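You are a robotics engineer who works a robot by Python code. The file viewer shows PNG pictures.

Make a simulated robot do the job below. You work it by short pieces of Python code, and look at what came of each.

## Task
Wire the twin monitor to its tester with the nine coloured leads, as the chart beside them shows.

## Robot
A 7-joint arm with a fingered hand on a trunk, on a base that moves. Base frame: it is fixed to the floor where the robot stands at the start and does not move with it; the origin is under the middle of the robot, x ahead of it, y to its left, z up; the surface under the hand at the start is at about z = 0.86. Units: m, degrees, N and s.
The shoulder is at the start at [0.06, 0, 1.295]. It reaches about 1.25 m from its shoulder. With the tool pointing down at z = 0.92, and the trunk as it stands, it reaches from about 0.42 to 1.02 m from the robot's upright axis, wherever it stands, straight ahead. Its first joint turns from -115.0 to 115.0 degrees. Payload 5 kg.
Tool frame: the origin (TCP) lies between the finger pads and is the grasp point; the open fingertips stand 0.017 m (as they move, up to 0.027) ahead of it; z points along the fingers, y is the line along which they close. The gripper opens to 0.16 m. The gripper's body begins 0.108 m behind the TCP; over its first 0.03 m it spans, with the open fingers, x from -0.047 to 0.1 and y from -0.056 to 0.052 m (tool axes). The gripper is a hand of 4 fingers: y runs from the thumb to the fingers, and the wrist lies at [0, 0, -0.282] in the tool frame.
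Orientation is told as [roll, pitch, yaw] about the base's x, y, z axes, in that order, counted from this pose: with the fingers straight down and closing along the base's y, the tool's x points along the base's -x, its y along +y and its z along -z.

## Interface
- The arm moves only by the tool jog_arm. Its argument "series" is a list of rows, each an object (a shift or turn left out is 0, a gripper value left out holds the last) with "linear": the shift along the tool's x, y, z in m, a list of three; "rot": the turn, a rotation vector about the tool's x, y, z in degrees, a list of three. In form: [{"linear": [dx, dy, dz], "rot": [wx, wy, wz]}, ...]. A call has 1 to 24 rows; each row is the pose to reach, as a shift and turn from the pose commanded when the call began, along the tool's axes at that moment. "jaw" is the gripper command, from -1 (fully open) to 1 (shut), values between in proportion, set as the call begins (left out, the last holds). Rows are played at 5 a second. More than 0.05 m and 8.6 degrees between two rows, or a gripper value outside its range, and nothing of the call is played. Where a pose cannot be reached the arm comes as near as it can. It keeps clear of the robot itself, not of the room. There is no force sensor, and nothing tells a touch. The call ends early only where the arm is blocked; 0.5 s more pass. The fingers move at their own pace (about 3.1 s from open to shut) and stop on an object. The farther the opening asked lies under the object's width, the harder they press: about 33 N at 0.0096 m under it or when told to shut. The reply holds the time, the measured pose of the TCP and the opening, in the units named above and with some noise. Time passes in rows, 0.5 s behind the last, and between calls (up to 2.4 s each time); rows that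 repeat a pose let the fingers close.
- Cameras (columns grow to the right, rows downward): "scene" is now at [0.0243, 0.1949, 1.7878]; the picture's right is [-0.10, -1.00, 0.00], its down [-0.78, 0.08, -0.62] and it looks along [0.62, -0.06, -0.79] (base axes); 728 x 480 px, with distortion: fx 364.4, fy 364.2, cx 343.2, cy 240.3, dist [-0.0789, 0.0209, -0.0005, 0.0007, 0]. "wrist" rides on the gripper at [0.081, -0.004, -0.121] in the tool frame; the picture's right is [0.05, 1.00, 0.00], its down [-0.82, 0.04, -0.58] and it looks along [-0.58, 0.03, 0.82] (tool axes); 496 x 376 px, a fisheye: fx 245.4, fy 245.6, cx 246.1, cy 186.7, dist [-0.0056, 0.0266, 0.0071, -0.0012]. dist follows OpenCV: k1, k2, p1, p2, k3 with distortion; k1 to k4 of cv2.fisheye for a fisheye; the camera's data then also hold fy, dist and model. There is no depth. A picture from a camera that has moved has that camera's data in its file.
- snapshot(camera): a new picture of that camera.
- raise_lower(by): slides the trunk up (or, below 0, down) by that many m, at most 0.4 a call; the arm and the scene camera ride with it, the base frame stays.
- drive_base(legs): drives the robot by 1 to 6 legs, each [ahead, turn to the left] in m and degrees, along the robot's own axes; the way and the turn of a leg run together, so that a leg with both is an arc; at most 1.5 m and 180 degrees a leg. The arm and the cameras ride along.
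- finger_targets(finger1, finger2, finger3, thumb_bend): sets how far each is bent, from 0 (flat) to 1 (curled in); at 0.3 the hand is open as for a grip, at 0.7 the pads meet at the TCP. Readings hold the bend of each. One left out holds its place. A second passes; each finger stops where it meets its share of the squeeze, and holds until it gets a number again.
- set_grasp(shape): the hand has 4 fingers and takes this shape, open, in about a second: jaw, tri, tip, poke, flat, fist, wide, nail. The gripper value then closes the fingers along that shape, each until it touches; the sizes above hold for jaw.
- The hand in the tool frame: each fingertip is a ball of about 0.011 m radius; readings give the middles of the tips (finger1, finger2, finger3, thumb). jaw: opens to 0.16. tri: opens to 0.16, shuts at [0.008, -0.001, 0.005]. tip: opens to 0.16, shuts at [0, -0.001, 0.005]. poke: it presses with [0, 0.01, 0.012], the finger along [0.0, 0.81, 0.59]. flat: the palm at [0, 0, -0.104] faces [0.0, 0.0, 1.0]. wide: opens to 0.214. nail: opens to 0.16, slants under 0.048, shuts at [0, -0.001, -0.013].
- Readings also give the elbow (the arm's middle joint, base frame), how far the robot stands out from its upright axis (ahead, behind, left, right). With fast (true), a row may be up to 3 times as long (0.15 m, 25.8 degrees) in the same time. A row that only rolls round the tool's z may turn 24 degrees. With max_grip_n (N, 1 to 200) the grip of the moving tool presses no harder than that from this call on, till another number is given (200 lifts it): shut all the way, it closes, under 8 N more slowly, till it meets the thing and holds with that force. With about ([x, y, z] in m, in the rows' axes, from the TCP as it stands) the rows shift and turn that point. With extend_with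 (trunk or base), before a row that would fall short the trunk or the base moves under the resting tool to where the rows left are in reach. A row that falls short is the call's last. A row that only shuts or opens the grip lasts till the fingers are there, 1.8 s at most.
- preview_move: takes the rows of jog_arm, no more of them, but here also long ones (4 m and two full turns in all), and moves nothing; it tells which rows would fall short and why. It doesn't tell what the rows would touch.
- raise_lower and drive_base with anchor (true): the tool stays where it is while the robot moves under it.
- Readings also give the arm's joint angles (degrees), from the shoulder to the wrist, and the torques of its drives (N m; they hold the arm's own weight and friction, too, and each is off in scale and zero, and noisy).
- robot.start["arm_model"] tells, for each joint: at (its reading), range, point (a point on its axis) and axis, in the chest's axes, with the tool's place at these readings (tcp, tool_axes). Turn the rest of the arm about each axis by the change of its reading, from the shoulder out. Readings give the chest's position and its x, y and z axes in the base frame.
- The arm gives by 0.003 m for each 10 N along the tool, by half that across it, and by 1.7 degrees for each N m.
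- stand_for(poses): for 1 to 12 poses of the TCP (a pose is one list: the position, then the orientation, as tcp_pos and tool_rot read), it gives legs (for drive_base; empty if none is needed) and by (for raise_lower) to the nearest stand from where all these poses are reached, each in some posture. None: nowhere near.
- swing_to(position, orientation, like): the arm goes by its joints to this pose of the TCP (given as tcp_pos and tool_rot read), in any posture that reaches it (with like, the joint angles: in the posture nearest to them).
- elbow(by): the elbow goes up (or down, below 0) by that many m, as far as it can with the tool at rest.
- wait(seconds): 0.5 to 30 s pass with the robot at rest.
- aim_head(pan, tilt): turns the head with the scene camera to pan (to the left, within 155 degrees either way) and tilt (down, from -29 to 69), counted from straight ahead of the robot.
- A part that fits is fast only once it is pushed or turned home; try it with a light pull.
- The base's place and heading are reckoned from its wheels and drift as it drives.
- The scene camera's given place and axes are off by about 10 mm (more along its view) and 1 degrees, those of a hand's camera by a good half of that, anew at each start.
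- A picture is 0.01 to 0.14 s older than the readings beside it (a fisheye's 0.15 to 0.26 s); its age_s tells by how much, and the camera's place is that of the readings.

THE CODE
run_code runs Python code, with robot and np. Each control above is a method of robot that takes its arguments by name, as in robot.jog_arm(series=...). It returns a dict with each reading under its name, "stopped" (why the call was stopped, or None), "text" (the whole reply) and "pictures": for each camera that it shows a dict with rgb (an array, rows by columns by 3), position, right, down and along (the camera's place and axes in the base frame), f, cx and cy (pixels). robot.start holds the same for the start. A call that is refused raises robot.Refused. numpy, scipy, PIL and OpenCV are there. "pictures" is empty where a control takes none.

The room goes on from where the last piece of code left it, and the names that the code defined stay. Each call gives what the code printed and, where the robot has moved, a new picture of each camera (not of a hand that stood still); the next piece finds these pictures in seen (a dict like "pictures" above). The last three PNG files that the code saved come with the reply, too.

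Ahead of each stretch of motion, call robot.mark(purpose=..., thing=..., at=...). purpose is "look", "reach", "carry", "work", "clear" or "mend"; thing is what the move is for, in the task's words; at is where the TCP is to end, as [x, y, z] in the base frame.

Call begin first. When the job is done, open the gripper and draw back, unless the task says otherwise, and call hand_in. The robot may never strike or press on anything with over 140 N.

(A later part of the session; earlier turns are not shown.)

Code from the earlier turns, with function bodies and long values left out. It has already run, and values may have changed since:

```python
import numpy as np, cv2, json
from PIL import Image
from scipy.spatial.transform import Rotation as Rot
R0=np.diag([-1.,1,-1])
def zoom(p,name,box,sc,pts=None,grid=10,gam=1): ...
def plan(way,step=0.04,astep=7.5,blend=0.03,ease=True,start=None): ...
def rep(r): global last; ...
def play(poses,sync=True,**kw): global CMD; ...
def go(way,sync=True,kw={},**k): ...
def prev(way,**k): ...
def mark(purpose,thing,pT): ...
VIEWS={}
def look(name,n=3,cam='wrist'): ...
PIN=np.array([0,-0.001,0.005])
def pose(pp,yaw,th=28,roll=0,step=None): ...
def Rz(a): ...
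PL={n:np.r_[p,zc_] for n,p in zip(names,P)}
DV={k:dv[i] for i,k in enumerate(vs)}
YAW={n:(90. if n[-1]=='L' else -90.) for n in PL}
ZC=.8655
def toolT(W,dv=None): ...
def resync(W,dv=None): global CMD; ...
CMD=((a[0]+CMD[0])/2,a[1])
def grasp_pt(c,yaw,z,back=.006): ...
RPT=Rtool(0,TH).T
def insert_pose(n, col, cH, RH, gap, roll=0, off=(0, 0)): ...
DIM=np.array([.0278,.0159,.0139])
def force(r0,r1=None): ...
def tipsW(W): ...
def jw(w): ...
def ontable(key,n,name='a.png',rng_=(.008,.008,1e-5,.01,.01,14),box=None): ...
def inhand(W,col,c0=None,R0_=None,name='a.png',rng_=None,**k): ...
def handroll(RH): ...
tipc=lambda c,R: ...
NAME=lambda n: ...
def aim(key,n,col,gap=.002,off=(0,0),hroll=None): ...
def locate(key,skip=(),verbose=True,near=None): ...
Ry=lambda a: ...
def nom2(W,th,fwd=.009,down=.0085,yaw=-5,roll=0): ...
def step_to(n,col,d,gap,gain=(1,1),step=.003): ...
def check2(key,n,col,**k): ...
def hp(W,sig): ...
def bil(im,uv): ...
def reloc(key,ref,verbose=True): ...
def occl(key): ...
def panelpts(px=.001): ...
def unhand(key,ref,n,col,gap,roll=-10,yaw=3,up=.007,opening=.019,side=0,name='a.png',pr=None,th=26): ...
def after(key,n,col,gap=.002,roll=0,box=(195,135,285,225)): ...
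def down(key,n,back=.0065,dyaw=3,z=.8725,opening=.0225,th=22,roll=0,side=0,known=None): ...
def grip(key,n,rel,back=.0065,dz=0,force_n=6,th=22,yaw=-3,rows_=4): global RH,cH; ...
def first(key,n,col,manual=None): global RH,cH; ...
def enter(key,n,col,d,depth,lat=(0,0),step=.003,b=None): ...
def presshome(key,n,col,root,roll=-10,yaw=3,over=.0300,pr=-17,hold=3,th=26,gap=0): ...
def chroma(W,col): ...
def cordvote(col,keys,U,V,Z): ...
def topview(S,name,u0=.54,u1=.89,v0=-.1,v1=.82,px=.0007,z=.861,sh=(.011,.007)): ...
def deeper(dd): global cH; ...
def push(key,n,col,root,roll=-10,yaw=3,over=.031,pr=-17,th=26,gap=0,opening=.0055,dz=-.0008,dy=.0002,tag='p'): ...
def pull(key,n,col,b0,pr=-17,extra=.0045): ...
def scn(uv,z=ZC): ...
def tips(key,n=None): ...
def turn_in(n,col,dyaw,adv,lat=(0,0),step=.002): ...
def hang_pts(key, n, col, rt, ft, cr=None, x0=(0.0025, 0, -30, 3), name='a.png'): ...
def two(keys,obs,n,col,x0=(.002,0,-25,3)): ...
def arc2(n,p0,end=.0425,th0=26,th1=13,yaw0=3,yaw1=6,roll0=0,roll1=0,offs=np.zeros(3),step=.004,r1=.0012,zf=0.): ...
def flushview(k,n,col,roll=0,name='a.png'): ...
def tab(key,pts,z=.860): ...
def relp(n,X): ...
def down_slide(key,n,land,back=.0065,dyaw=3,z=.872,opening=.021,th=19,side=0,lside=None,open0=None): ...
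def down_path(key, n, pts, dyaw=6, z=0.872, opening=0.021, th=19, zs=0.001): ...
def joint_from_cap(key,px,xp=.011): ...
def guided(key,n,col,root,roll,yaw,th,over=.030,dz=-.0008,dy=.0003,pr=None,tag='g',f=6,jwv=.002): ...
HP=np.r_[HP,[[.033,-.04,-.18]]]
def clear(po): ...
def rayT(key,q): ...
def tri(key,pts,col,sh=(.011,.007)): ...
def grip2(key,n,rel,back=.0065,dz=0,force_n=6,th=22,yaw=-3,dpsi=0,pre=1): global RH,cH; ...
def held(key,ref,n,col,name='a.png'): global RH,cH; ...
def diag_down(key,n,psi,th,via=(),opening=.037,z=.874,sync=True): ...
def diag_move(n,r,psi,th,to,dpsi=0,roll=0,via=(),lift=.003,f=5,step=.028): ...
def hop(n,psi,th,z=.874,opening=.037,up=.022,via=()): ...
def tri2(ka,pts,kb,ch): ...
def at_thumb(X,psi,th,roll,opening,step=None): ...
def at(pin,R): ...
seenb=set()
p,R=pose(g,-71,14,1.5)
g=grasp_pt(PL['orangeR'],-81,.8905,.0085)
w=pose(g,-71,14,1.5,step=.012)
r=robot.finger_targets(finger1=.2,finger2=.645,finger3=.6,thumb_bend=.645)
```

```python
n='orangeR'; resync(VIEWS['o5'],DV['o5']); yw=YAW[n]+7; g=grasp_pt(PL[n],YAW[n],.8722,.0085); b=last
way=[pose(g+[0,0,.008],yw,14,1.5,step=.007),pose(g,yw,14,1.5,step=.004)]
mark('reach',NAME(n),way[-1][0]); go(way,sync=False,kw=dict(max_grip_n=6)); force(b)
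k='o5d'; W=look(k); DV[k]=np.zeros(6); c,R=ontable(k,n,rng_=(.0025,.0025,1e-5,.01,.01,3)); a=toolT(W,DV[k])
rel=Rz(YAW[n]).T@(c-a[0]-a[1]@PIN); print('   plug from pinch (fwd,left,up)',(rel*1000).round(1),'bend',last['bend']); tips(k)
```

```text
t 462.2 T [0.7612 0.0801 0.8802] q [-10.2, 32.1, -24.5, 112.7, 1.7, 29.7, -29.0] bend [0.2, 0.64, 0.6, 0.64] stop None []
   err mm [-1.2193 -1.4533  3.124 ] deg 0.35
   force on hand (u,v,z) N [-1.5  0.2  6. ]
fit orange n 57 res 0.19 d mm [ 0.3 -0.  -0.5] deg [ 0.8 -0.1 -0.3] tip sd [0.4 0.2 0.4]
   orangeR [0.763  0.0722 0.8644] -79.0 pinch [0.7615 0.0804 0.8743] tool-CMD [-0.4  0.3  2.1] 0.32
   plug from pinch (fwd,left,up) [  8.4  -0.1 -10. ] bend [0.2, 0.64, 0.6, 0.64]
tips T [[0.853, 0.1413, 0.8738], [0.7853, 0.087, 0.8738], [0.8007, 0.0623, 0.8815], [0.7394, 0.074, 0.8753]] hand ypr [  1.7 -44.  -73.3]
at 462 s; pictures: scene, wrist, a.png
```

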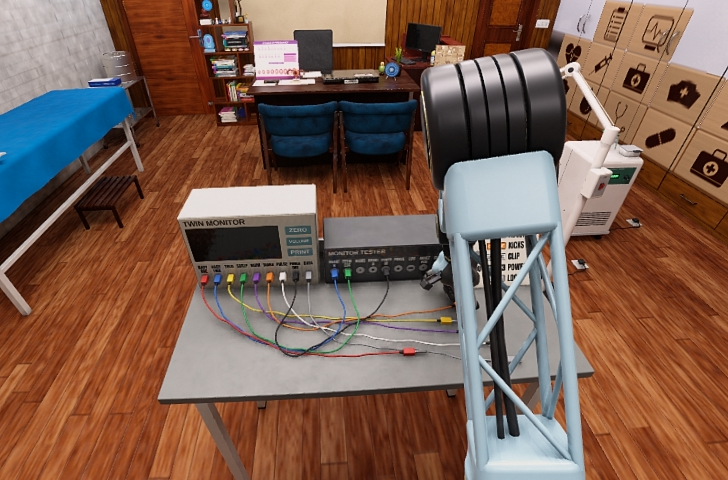

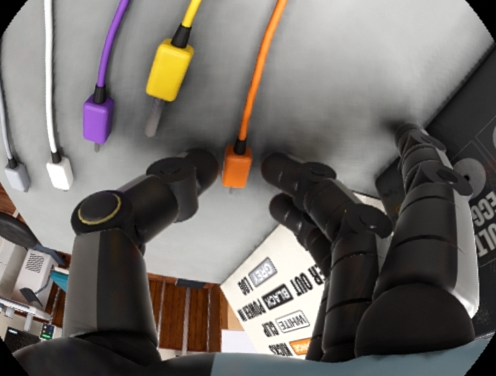

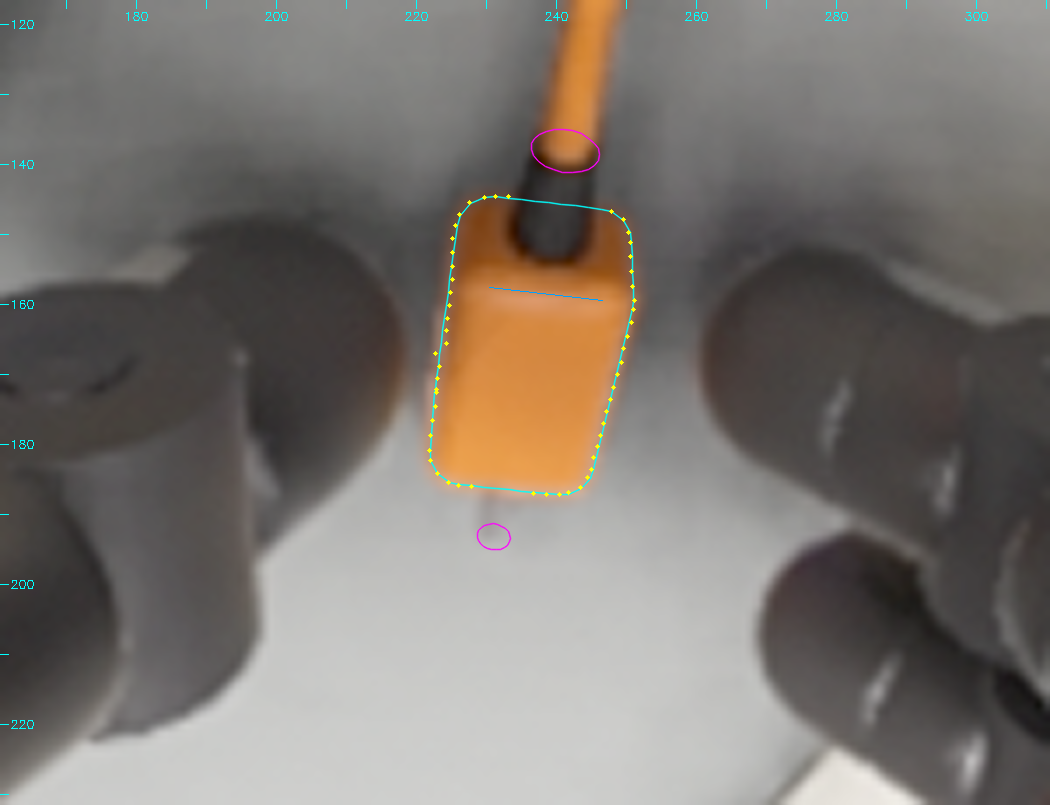

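```python
for k in VIEWS:
    if k.endswith('d') and k in DV and not k.endswith('dd'):
        W=VIEWS[k]; a=toolT(W,DV[k]); T=np.array(W['rd']['fingertips']); X=a[0]+T@a[1].T
        print(k,'pinch z',round((a[0]+a[1]@PIN)[2],4),'tips z',X[:,2].round(4),'at',a[0][:2].round(2))
print(DIM)
```

```text
b1d pinch z 0.8746 tips z [0.8816 0.8741 0.9045 0.8759] at [0.69 0.72]
g1d pinch z 0.875 tips z [0.8831 0.8733 0.903  0.8753] at [0.66 0.75]
k1d pinch z 0.8737 tips z [0.8827 0.8724 0.9    0.8744] at [0.56 0.07]
br1d pinch z 0.8748 tips z [0.8823 0.8737 0.9005 0.8758] at [0.68 0.18]
gr1d pinch z 0.8733 tips z [0.8822 0.8728 0.9031 0.874 ] at [0.65 0.14]
r1d pinch z 0.8744 tips z [0.8853 0.8731 0.9004 0.8753] at [0.64 0.59]
o5d pinch z 0.8743 tips z [0.8738 0.8738 0.8815 0.8753] at [0.76 0.08]
[0.0278 0.0159 0.0139]
at 462 s; pictures: none, as the robot has not moved
```

```python
b=last; mark('reach',NAME('orangeR'),CMD[0])
r=robot.finger_targets(finger2=.69,thumb_bend=.69); rep(r); force(b); print(r['fingertips'],r['grip_width'])
W=look('o6'); cH,RH=inhand(W,'orange',*nom2(W,14,fwd=.0085,yaw=-6),sig=(.002,.002,.002,3,2,4),rads=(2.5,2,1.5,1.2))
```

```text
t 463.5 T [0.7609 0.08   0.8801] q [-10.3, 32.2, -24.6, 112.7, 1.7, 29.9, -29.0] bend [0.2, 0.67, 0.6, 0.64] stop None []
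   force on hand (u,v,z) N [-0.8 -0.2  2.3]
[[0.0295, 0.1047, 0.0006], [0.0002, 0.0164, 0.0069], [-0.03, 0.0308, 0.0058], [0.0003, -0.024, 0.0034]] 0.1163
fit orange n 53 res 0.16 d mm [-0.5  0.1 -1. ] deg [-0.9 -0.1 -2.1] tip sd [0.7 0.2 0.4]
  centre from pinch (plug axes) mm [ 8.   1.6 -9.3] rpy in hand [  1.4 -15.9  -8.4] tip dist 40.4
at 464 s; pictures: scene, wrist, a.png
```

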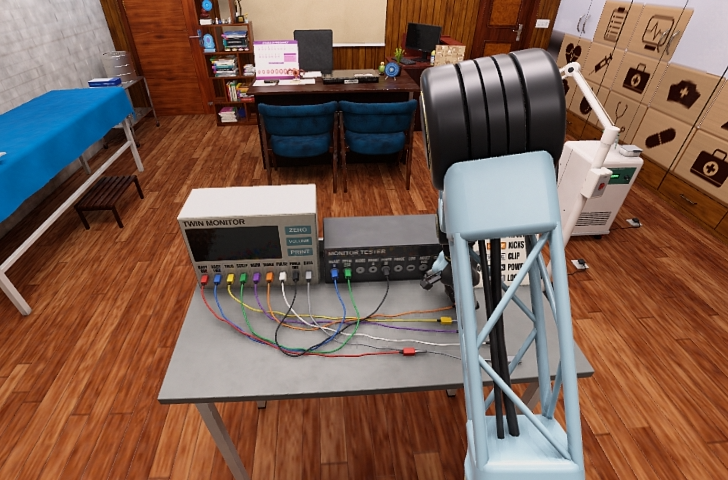

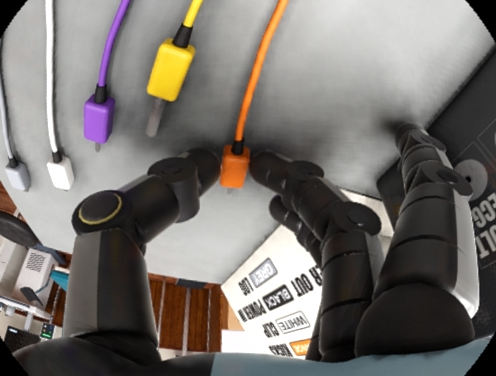

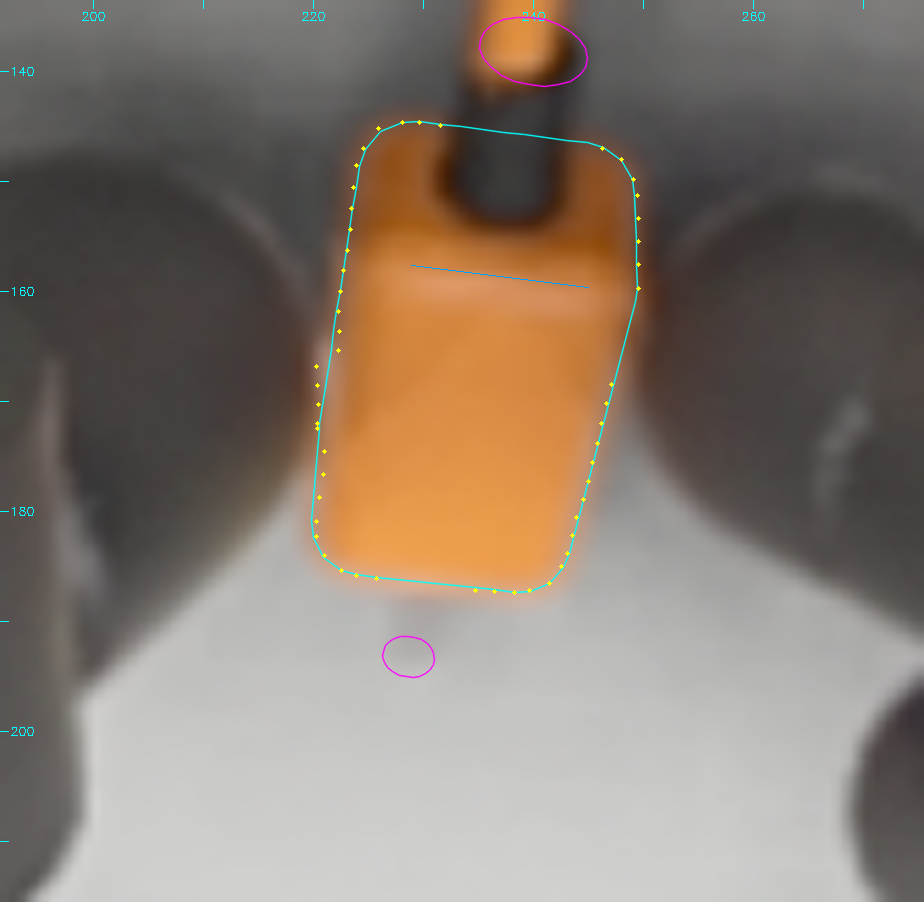

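```python
r=robot.snapshot(camera='wrist'); print(r['text'][:900])
W=look('o6b',n=4)
A=zoom(VIEWS['o5d'],None,(190,130,290,210),7,gam=.6); B=zoom(W,None,(190,130,290,210),7,gam=.6); C=zoom(VIEWS['gr2'],None,(190,130,290,210),7,gam=.6);D=zoom(VIEWS['br2'],None,(190,130,290,210),7,gam=.6)
Image.fromarray(np.vstack([np.hstack([A,B]),np.hstack([C,D])])).save('a.png')
```

```text
taken
at 464 s; pictures: a.png
```

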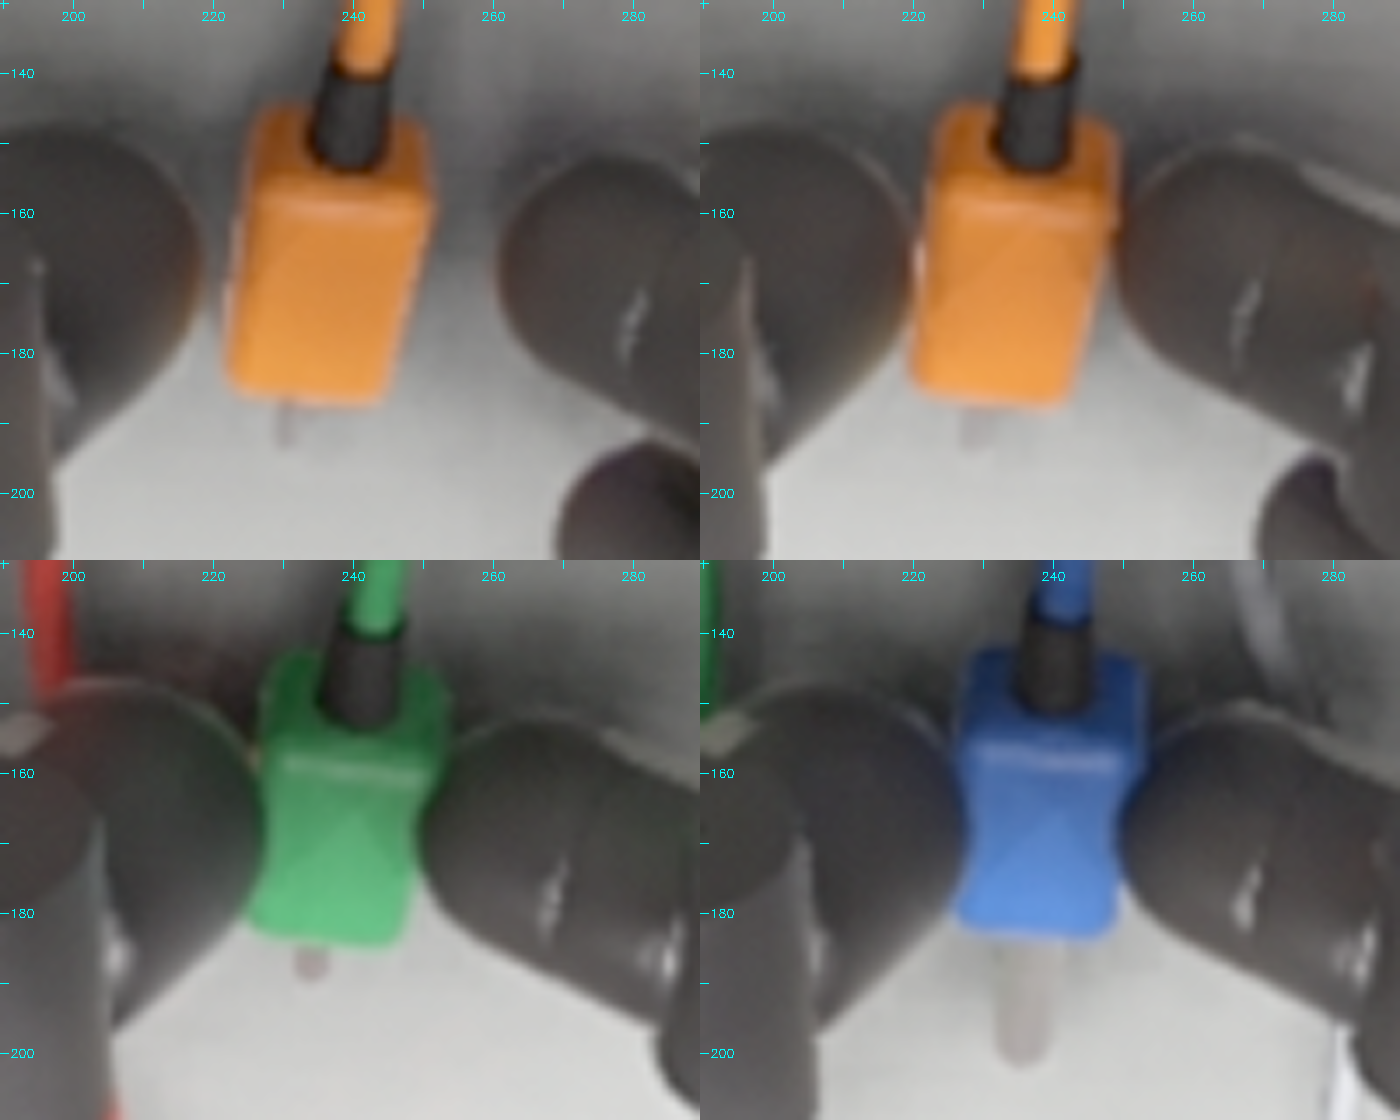

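```python
b=last; mark('reach',NAME('orangeR'),CMD[0]+[0,0,.0015])
play([(CMD[0]+[0,0,.0015],CMD[1])],sync=False,max_grip_n=10); force(b)
r=robot.finger_targets(finger2=.68,thumb_bend=.68); rep(r); force(b); print(r['fingertips'],r['grip_width'])
W=look('o6'); cH,RH=inhand(W,'orange',*nom2(W,14,fwd=.0085,yaw=-6),sig=(.002,.002,.002,3,2,4),rads=(2.5,2,1.5,1.2))
```

```text
t 464.4 T [0.7614 0.0813 0.8806] q [-10.3, 32.2, -24.6, 112.6, 1.6, 29.9, -28.9] bend [0.2, 0.69, 0.6, 0.64] stop None []
   err mm [-1.018  -0.2494  2.024 ] deg 0.49
   force on hand (u,v,z) N [ 1.1 -2.1 -3.6]
t 465.9 T [0.7612 0.0813 0.8806] q [-10.3, 32.1, -24.5, 112.8, 1.7, 29.6, -28.9] bend [0.2, 0.65, 0.6, 0.68] stop None []
   force on hand (u,v,z) N [ 2.1 -1.3 -3.8]
[[0.0295, 0.1047, 0.0006], [0.0, 0.019, 0.0079], [-0.03, 0.0308, 0.0058], [0.0003, -0.0153, 0.0038]] 0.1081
fit orange n 31 res 0.13 d mm [-1.  -1.2 -0.3] deg [-3.2  0.2 -0.6] tip sd [0.8 0.4 0.5]
  centre from pinch (plug axes) mm [ 7.4  0.3 -8. ] rpy in hand [ -1.3 -15.7  -6.8] tip dist 34.3
at 466 s; pictures: scene, wrist, a.png
```

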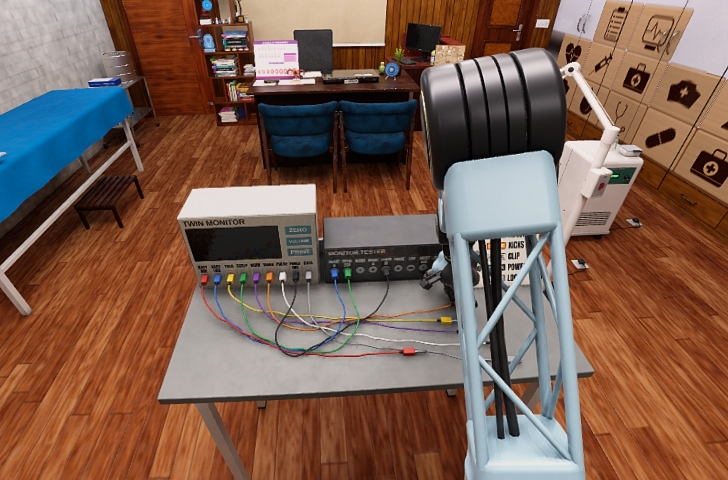

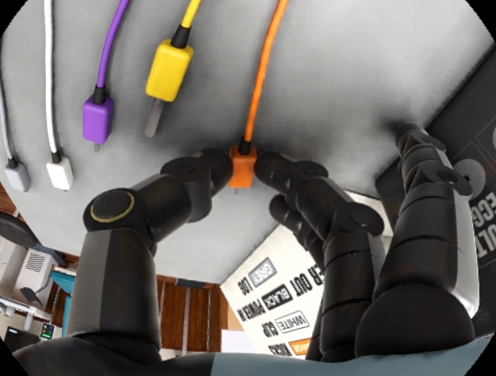

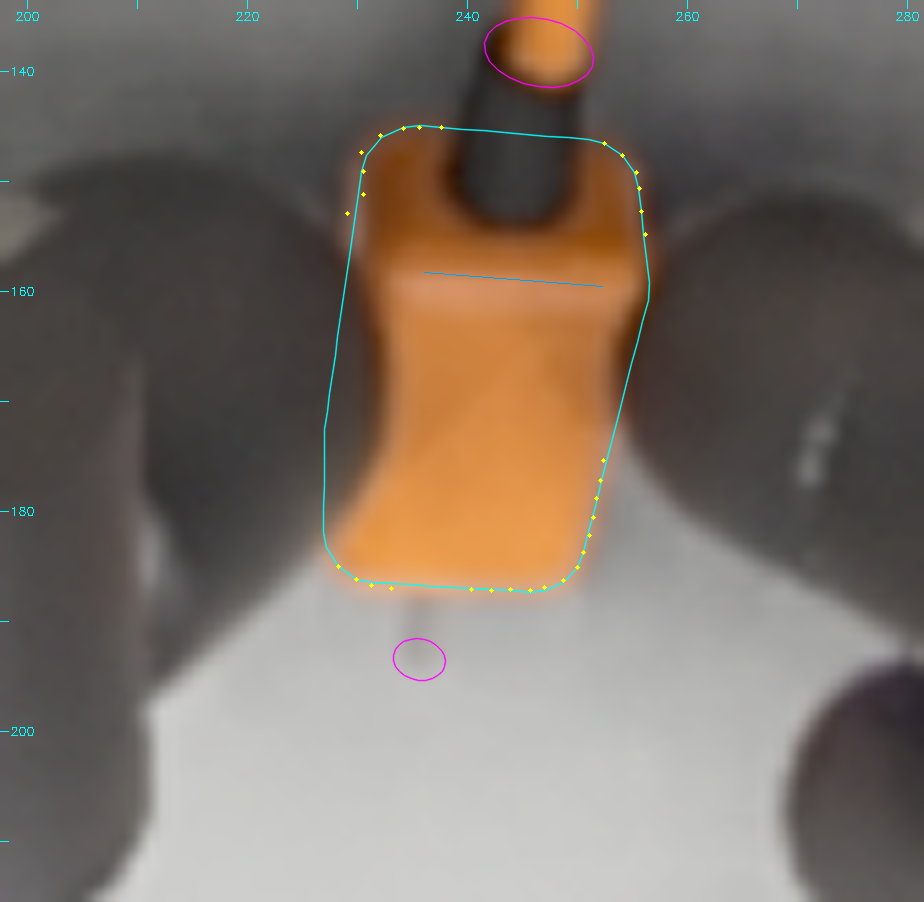

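```python
b=last; pin=CMD[0]+CMD[1]@PIN
way=[(CMD[0]+[0,0,.005],CMD[1],.003),pose([.760,.095,.882],-55,14,1),pose([.765,.125,.884],-25,14,0)]
mark('carry',NAME('orangeR'),way[-1][0]); go(way,sync=False); force(b)
W=look('o7'); cH,RH=inhand(W,'orange',cH,RH,sig=(.002,.002,.002,4,4,4),rads=(2.5,2,1.5,1.2),rng_=(.002,.002,.002,6,6,5)); print(last['fingertips'])
```

```text
t 468.4 T [0.7632 0.1266 0.8898] q [5.9, 26.5, -3.7, 117.5, -5.0, 22.8, -69.1] bend [0.2, 0.65, 0.6, 0.68] stop None []
   err mm [-1.1762  0.1574  0.9485] deg 0.38
   force on hand (u,v,z) N [ 0.6 -0.5 -1.4]
fit orange n 30 res 0.11 d mm [-1.  -0.2  0.3] deg [-8.7  0.1 -1.4] tip sd [0.9 0.3 0.5]
  centre from pinch (plug axes) mm [ 6.7  1.1 -7.7] rpy in hand [-10.8 -15.6  -7.2] tip dist 34.3
[[0.0295, 0.1047, 0.0006], [0.0, 0.019, 0.0079], [-0.03, 0.0308, 0.0058], [0.0002, -0.0153, 0.0031]]
at 468 s; pictures: scene, wrist, a.png
```

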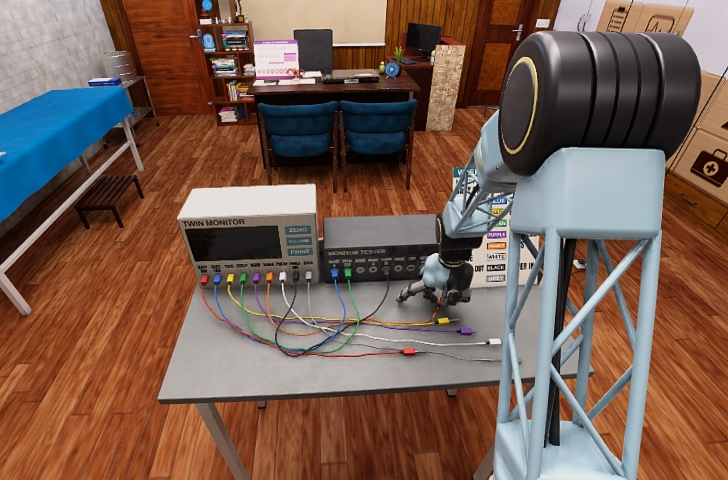

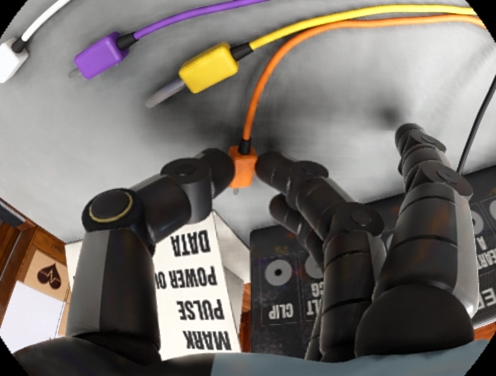

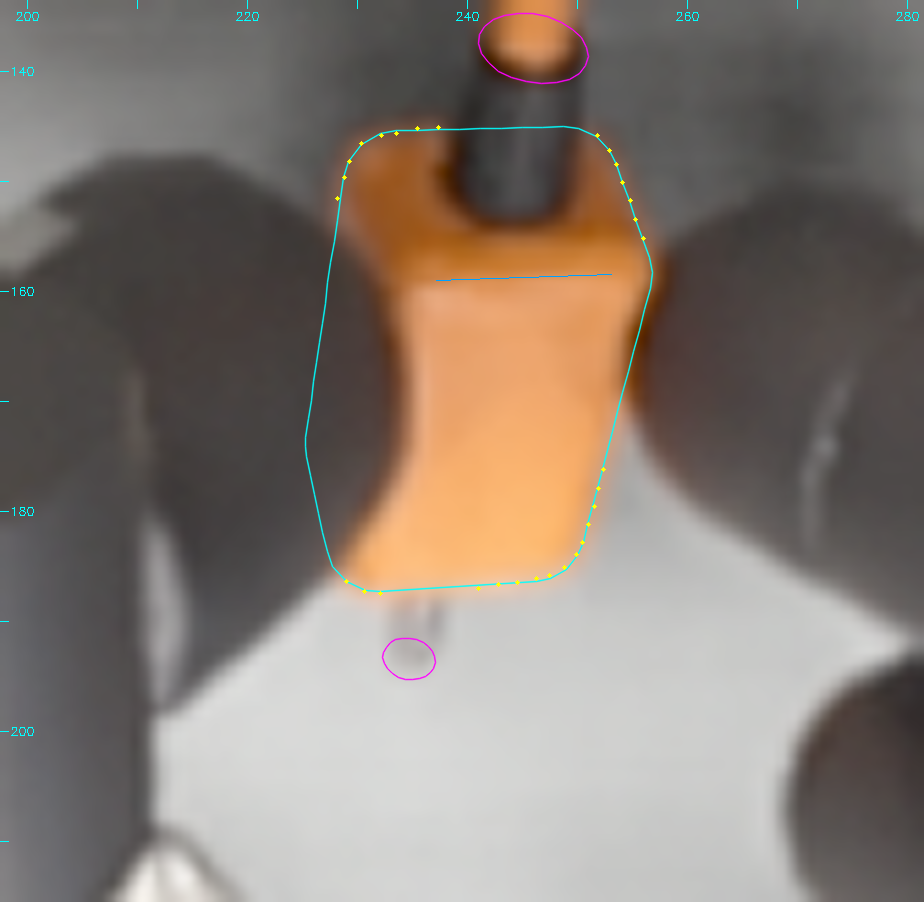

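```python
b=last; way=[pose([.768,.128,.885],-22,14,0,step=.002),pose([.775,.14,.895],-10,14,2,step=.006)]
mark('carry',NAME('orangeR'),way[-1][0]); go(way,sync=False,kw=dict(jaw=jw(.006),max_grip_n=6)); force(b)
W=look('o8'); cH,RH=inhand(W,'orange',cH,RH,sig=(.002,.002,.002,4,4,4),rads=(2.5,2,1.5,1.2),rng_=(.002,.003,.002,8,6,5)); print(last['fingertips'])
print(handroll(RH))
```

```text
t 470.3 T [0.7738 0.1409 0.9018] q [16.5, 26.0, 7.7, 116.6, -3.1, 23.7, -86.5] bend [0.24, 0.66, 0.25, 0.67] stop None []
   err mm [-0.1151 -0.1591  1.9166] deg 0.35
   force on hand (u,v,z) N [-1.6 -1.6  0.7]
fit orange n 29 res 0.09 d mm [ 1.5  0.8 -1.9] deg [ 4.2 -0.9  2.9] tip sd [0.8 0.4 0.5]
  centre from pinch (plug axes) mm [  7.9   2.  -10. ] rpy in hand [-10.1 -18.3  -6.2] tip dist 33.8
[[0.0297, 0.0973, 0.0039], [-0.0002, 0.0169, 0.0074], [-0.0299, 0.0971, 0.0039], [-0.0004, -0.0169, 0.0043]]
-10.13666396331583
at 470 s; pictures: scene, wrist, a.png
```

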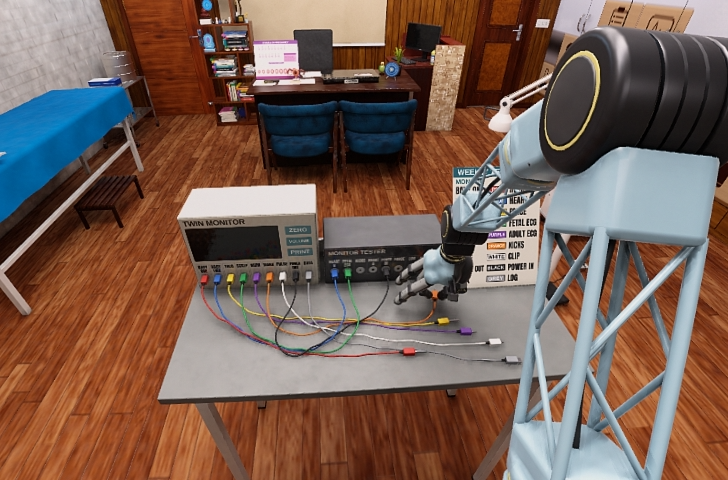

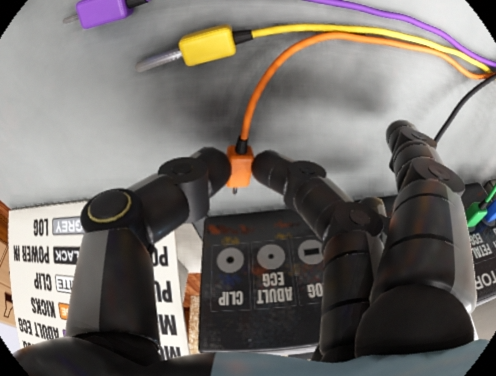

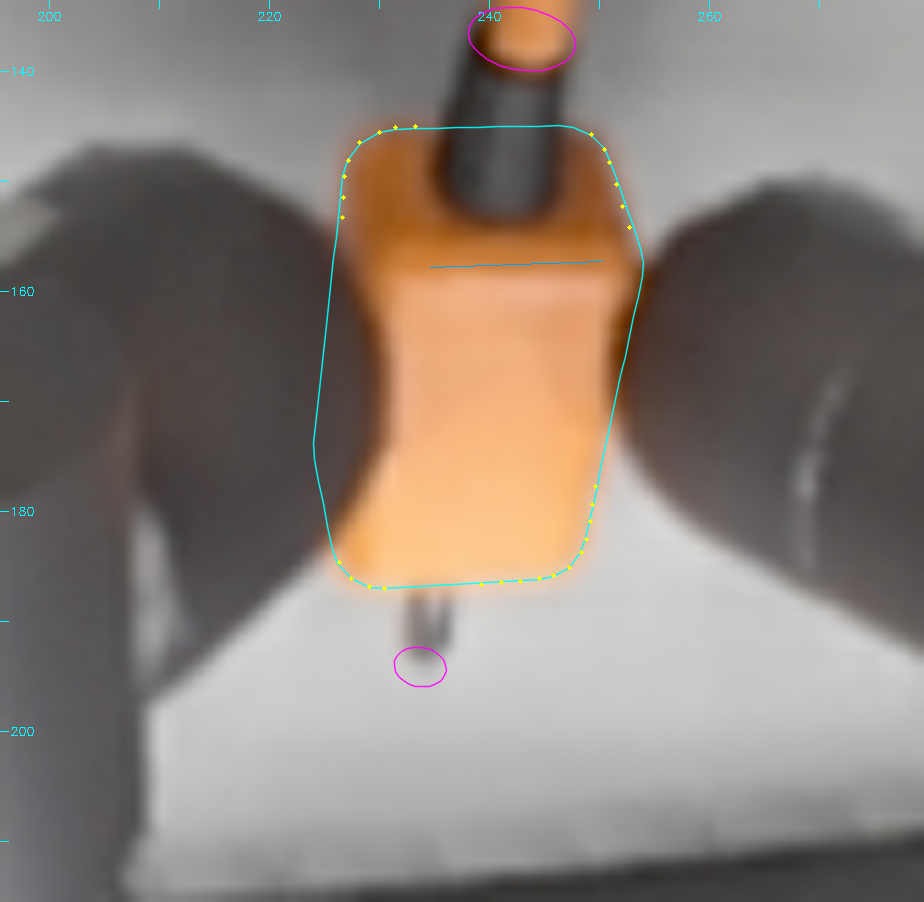

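```python
TH=12; n,col='T2','orange'
tgt=insert_pose(n,col,cH,RH,.006,roll=12+handroll(RH)); print(tgt[0]+tgt[1]@PIN,Rot.from_matrix(tgt[1]@RPT.T).as_euler('xyz',degrees=True))
way=[pose([.780,.148,.932],-5,12,8,step=.02),pose([.790,.20,.948],0,12,12,step=.03),pose([.795,.30,.946],4,12,12,step=.03),pose([.800,.330,.932],6,12,12,step=.02),(tgt[0]+[-.010,0,.002],tgt[1],.012),(tgt[0],tgt[1],.008)]
clear(plan(way)); prev(way)
```

```text
[0.8289 0.3291 0.9214] [ 18.6651 -41.4803  -7.1136]
panel clearance mm [38 40 42 43 43 44 45 46 46 46 37 28 21 19] 
lowest [0.889 0.903 0.918 0.927 0.932 0.932 0.931 0.93  0.925 0.917 0.912 0.908 0.906 0.905]
14 rows
every row is in reach
fingertips at the last pose, as now bent (base frame): [[0.896, 0.042, 0.941], [0.896, -0.043, 0.925], [0.949, 0.018, 0.953], [0.884, -0.075, 0.919]]
at 470 s; pictures: scene, wrist
```

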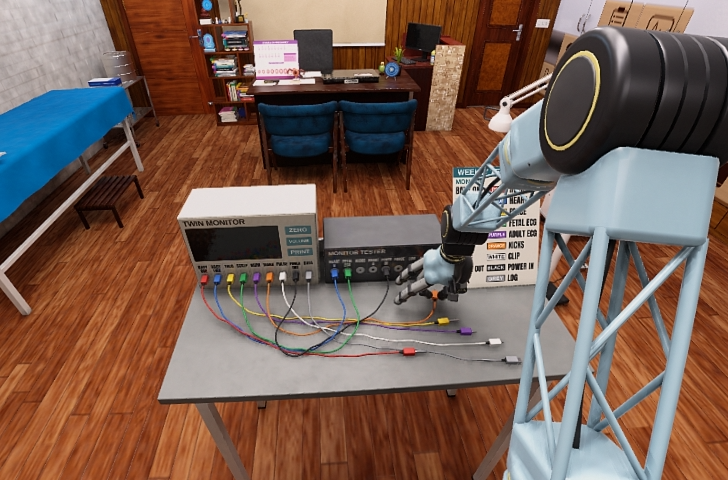

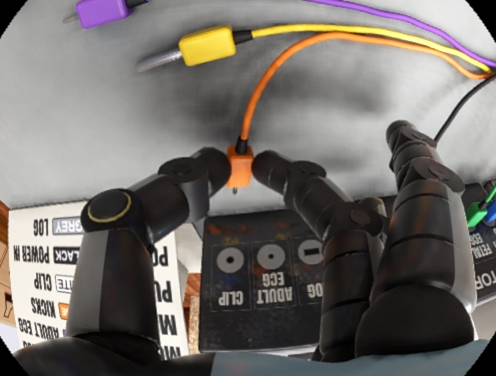

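```python
def ypr(R): e=Rot.from_matrix(R@R0.T).as_euler('ZXY',degrees=True); return np.array([e[0],-e[2],e[1]]).round(1)
print('psi,th,roll',ypr(tgt[1]),ypr(CMD[1]))
b=last; mark('carry','orange lead, tester plug',way[-1][0]); go(way,sync=False); force(b)
d,e=first('o9',n,col); tips('o9',n)
```

```text
psi,th,roll [ 5.5 13.  13.9] [-10.  14.   2.]
t 473.6 T [0.8262 0.3288 0.9267] q [16.4, 30.7, 22.6, 107.4, 5.6, 31.4, -96.1] bend [0.27, 0.66, 0.27, 0.67] stop None []
   err mm [-1.5742  0.0645  0.3534] deg 0.08
   force on hand (u,v,z) N [ 0.8 -1.4 -2.7]
locate ['T2', 'T6', 'T7'] dv [-0.2 -0.4 -0.7 -1.8  2.3  0.5] res px 0.08
fit orange n 29 res 0.14 d mm [-0.3 -0.3  0. ] deg [-0.9 -0.7  0.4] tip sd [0.6 0.4 0.5]
  centre from pinch (plug axes) mm [ 7.9  2.6 -9.5] rpy in hand [-10.8 -19.6  -5.1] tip dist 33.0
tip - socket (in,left,up) mm [-6.7  0.5  0.9] roll,pitch,yaw [ 1.5 -1.2  0.9] body gap 20.7
   tool-CMD [-0.5 -0.3 -0.1]
tips T [[0.7907, 0.4202, 0.9379], [0.8276, 0.3463, 0.9221], [0.8488, 0.4225, 0.9497], [0.8293, 0.3131, 0.9189]] hand ypr [ 18.6 -41.3  -6.9]
ball surface to panel mm [70.2 32.7 12.2 30.7]
at 474 s; pictures: scene, wrist, a.png
```

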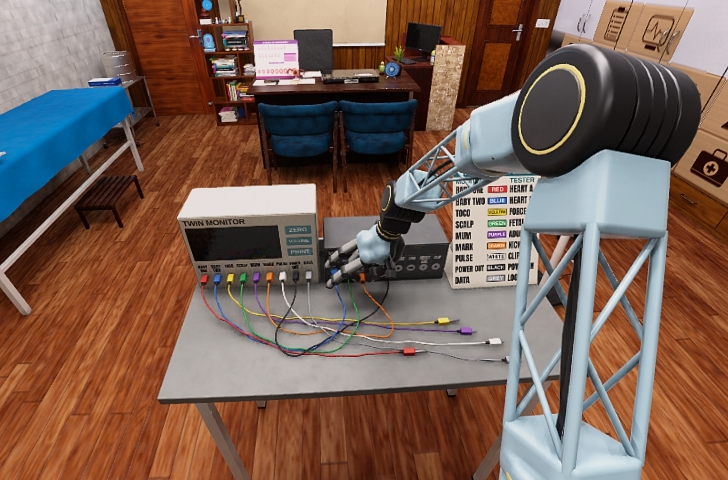

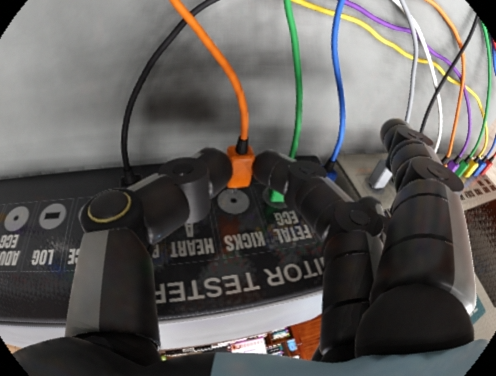

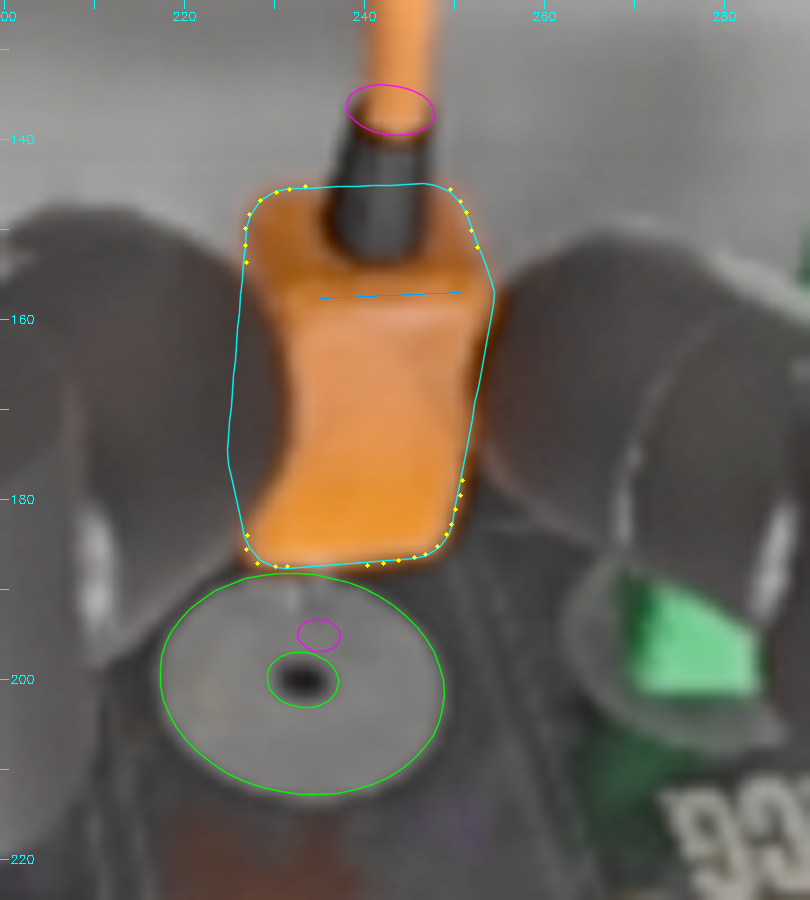

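```python
aim('o9',n,col,gap=.0015); d,e=held('o10','o9',n,col); tips('o10',n)
```

```text
t 474.6 T [0.8322 0.3289 0.9285] q [15.5, 31.5, 21.8, 105.7, 5.4, 33.4, -94.5] bend [0.27, 0.66, 0.27, 0.67] stop None []
   err mm [-0.5753  0.3441  2.3693] deg 0.21
   force on hand (u,v,z) N [ 0.9 -0.1 -4.4]
reloc o10 on o9 n 2500 corr 0.93 dv [ 0.1  0.6 -1.5  0.4  3.2  1.6]
fit orange n 29 res 0.08 d mm [-0.2  0.1  0.1] deg [-0.5  0.1 -0.3] tip sd [0.4 0.3 0.4]
  centre from pinch (plug axes) mm [ 7.8  2.8 -9.4] rpy in hand [-11.2 -19.5  -5.4] tip dist 33.0
tip - socket (in,left,up) mm [-1.5  0.7 -0.8] roll,pitch,yaw [ 1.1  0.3 -0.5] body gap 15.5
   tool-CMD [ 0.2  0.8 -0.8]
   hole px 234.0 197.3 tip px [234.8 195. ]
tips T [[0.7983, 0.4216, 0.938], [0.8334, 0.3472, 0.9212], [0.8566, 0.4229, 0.9484], [0.8345, 0.314, 0.918]] hand ypr [ 18.5 -39.9  -7.9]
ball surface to panel mm [62.7 26.8  4.3 25.5]
at 475 s; pictures: scene, wrist, a.png
```

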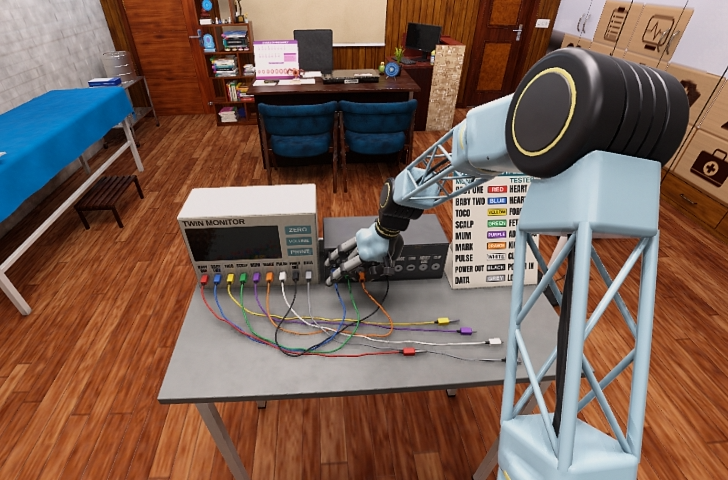

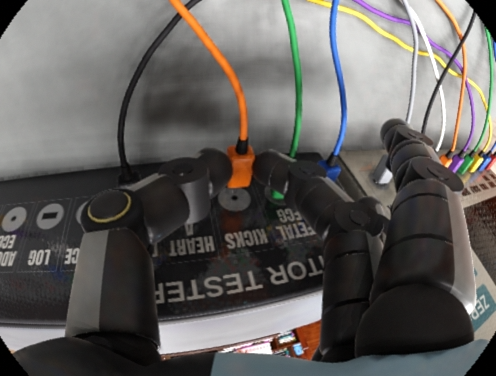

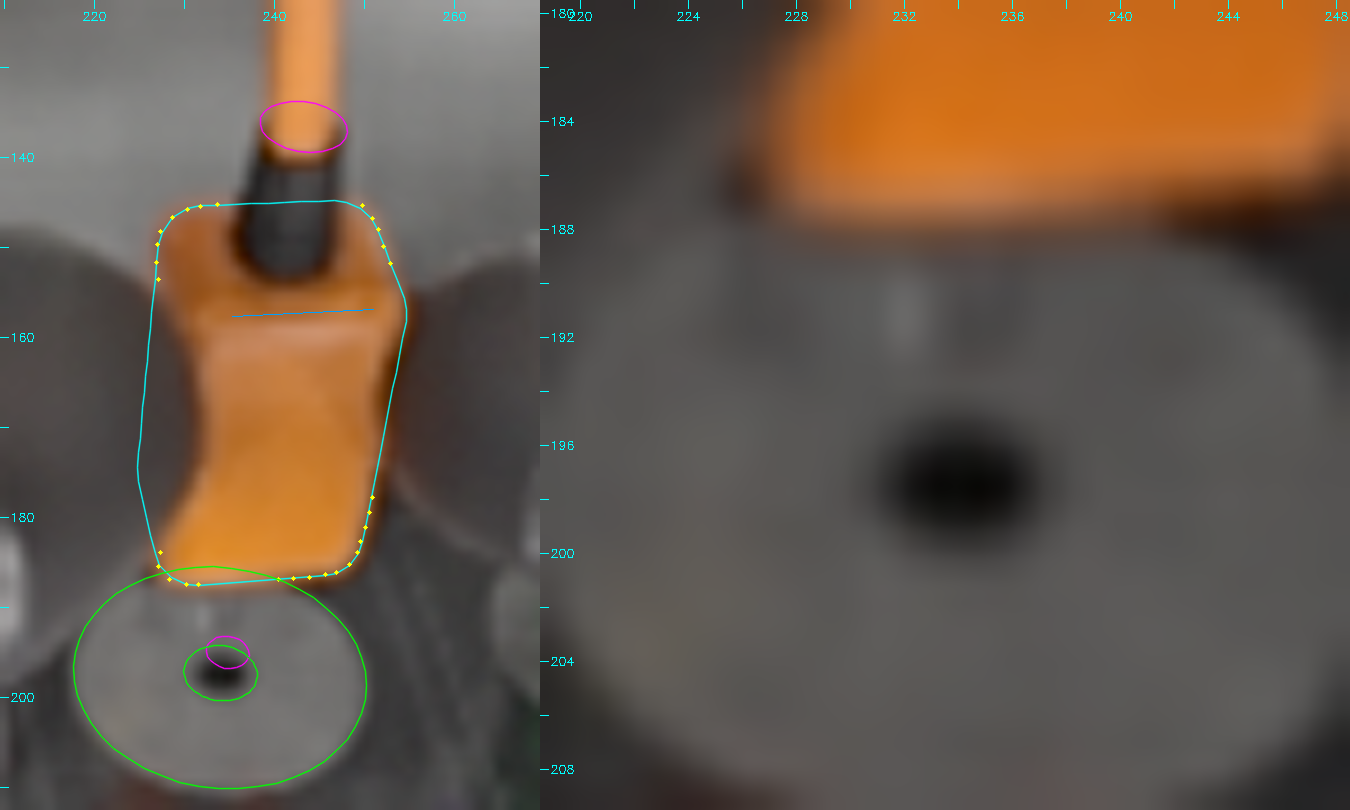

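```python
b0,d,e=enter('o11',n,col,d,.0012,lat=(0,.0015)); tips('o11',n)
```

```text
t 475.3 T [0.8354 0.3273 0.928 ] q [15.4, 31.7, 21.8, 105.2, 5.3, 33.7, -94.4] bend [0.27, 0.66, 0.27, 0.67] stop None []
   err mm [-0.0927 -1.2108  0.3693] deg 0.28
   force on hand (u,v,z) N [ 0.5 -0.4  3.1]
reloc o11 on o9 n 2500 corr 0.93 dv [-1.   0.8  0.2 -1.2  1.9  0.5]
fit orange n 29 res 0.14 d mm [-0.2 -0.   0.1] deg [-0.8  0.2 -0.2] tip sd [0.4 0.4 0.5]
  centre from pinch (plug axes) mm [ 7.6  2.9 -9.2] rpy in hand [-11.9 -19.4  -5.6] tip dist 33.0
tip - socket (in,left,up) mm [-0.3  0.2  1.3] roll,pitch,yaw [ 0.3  0.4 -0.7] body gap 14.3
   tool-CMD [-1.1  0.6 -0.2]
   hole px 234.0 193.9 tip px [234.7 194.9]
tips T [[0.7997, 0.4214, 0.94], [0.8348, 0.3469, 0.9233], [0.858, 0.4226, 0.9505], [0.8358, 0.3137, 0.92]] hand ypr [ 18.5 -39.9  -7.9]
ball surface to panel mm [61.3 25.4  2.9 24.1]
at 475 s; pictures: scene, wrist, a.png
```

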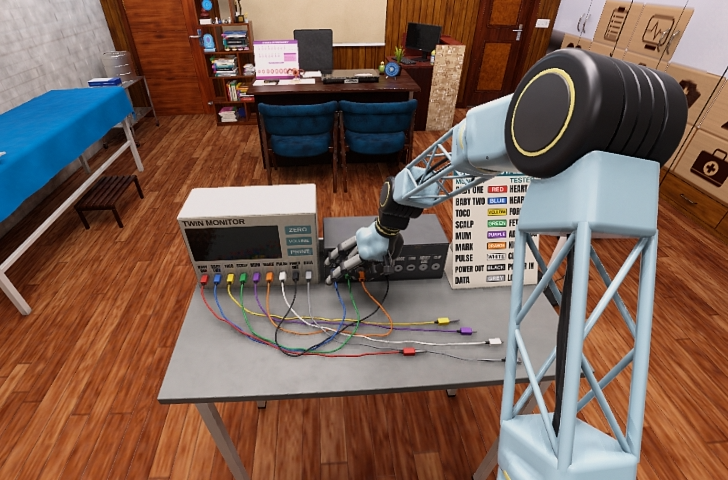

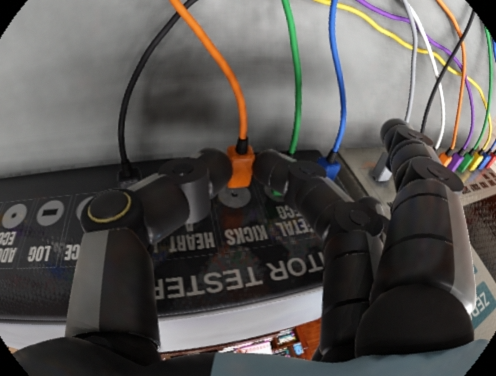

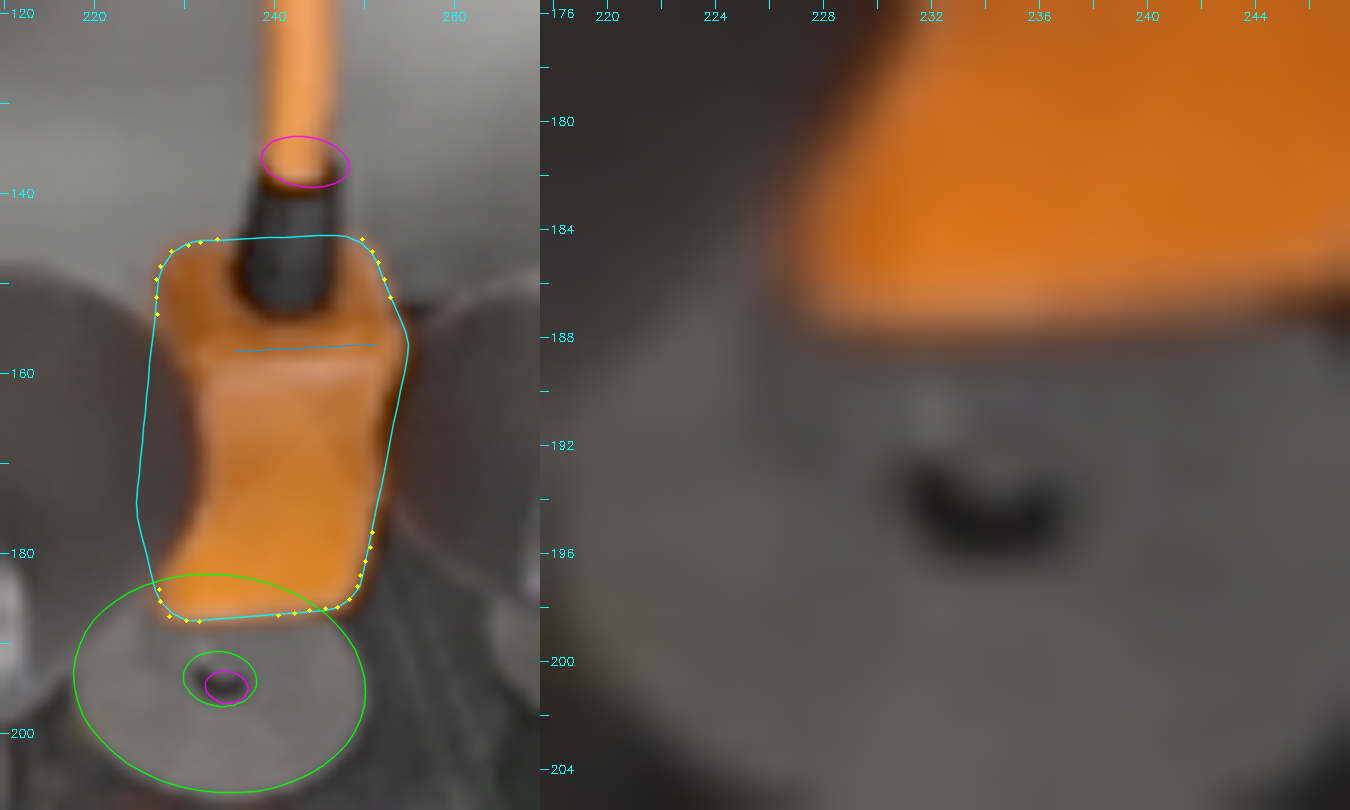

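```python
b1=last; turn_in(n,col,2,.0035,lat=(0,-.0003)); force(b0); d,e=held('o12','o9',n,col); tips('o12',n)
```

```text
t 476.1 T [0.8383 0.3283 0.9286] q [16.1, 32.3, 22.5, 104.2, 4.9, 34.8, -96.3] bend [0.27, 0.66, 0.27, 0.67] stop None []
   err mm [-0.7734  1.0373  1.2693] deg 0.21
   force on hand (u,v,z) N [-0.4 -0.1  2.3]
reloc o12 on o9 n 2500 corr 0.93 dv [-2.1  0.5 -0.6 -0.1  1.1  0.4]
fit orange n 30 res 0.08 d mm [-0.4 -0.1  0.3] deg [-0.7 -0.3 -0.1] tip sd [0.4 0.3 0.4]
  centre from pinch (plug axes) mm [ 7.2  2.9 -8.9] rpy in hand [-12.6 -19.7  -5.7] tip dist 33.0
tip - socket (in,left,up) mm [3.  0.2 0.4] roll,pitch,yaw [-0.5  0.2  1.3] body gap 11.0
   tool-CMD [-0.9  0.7 -1.2]
   hole px 234.7 191.9 tip px [234.6 195. ]
tips T [[0.8002, 0.4189, 0.9388], [0.838, 0.3457, 0.922], [0.8585, 0.4222, 0.9491], [0.8402, 0.3126, 0.9187]] hand ypr [ 18.4 -39.8  -5.8]
ball surface to panel mm [60.7 22.2  2.4 19.7]
at 476 s; pictures: scene, wrist, a.png
```

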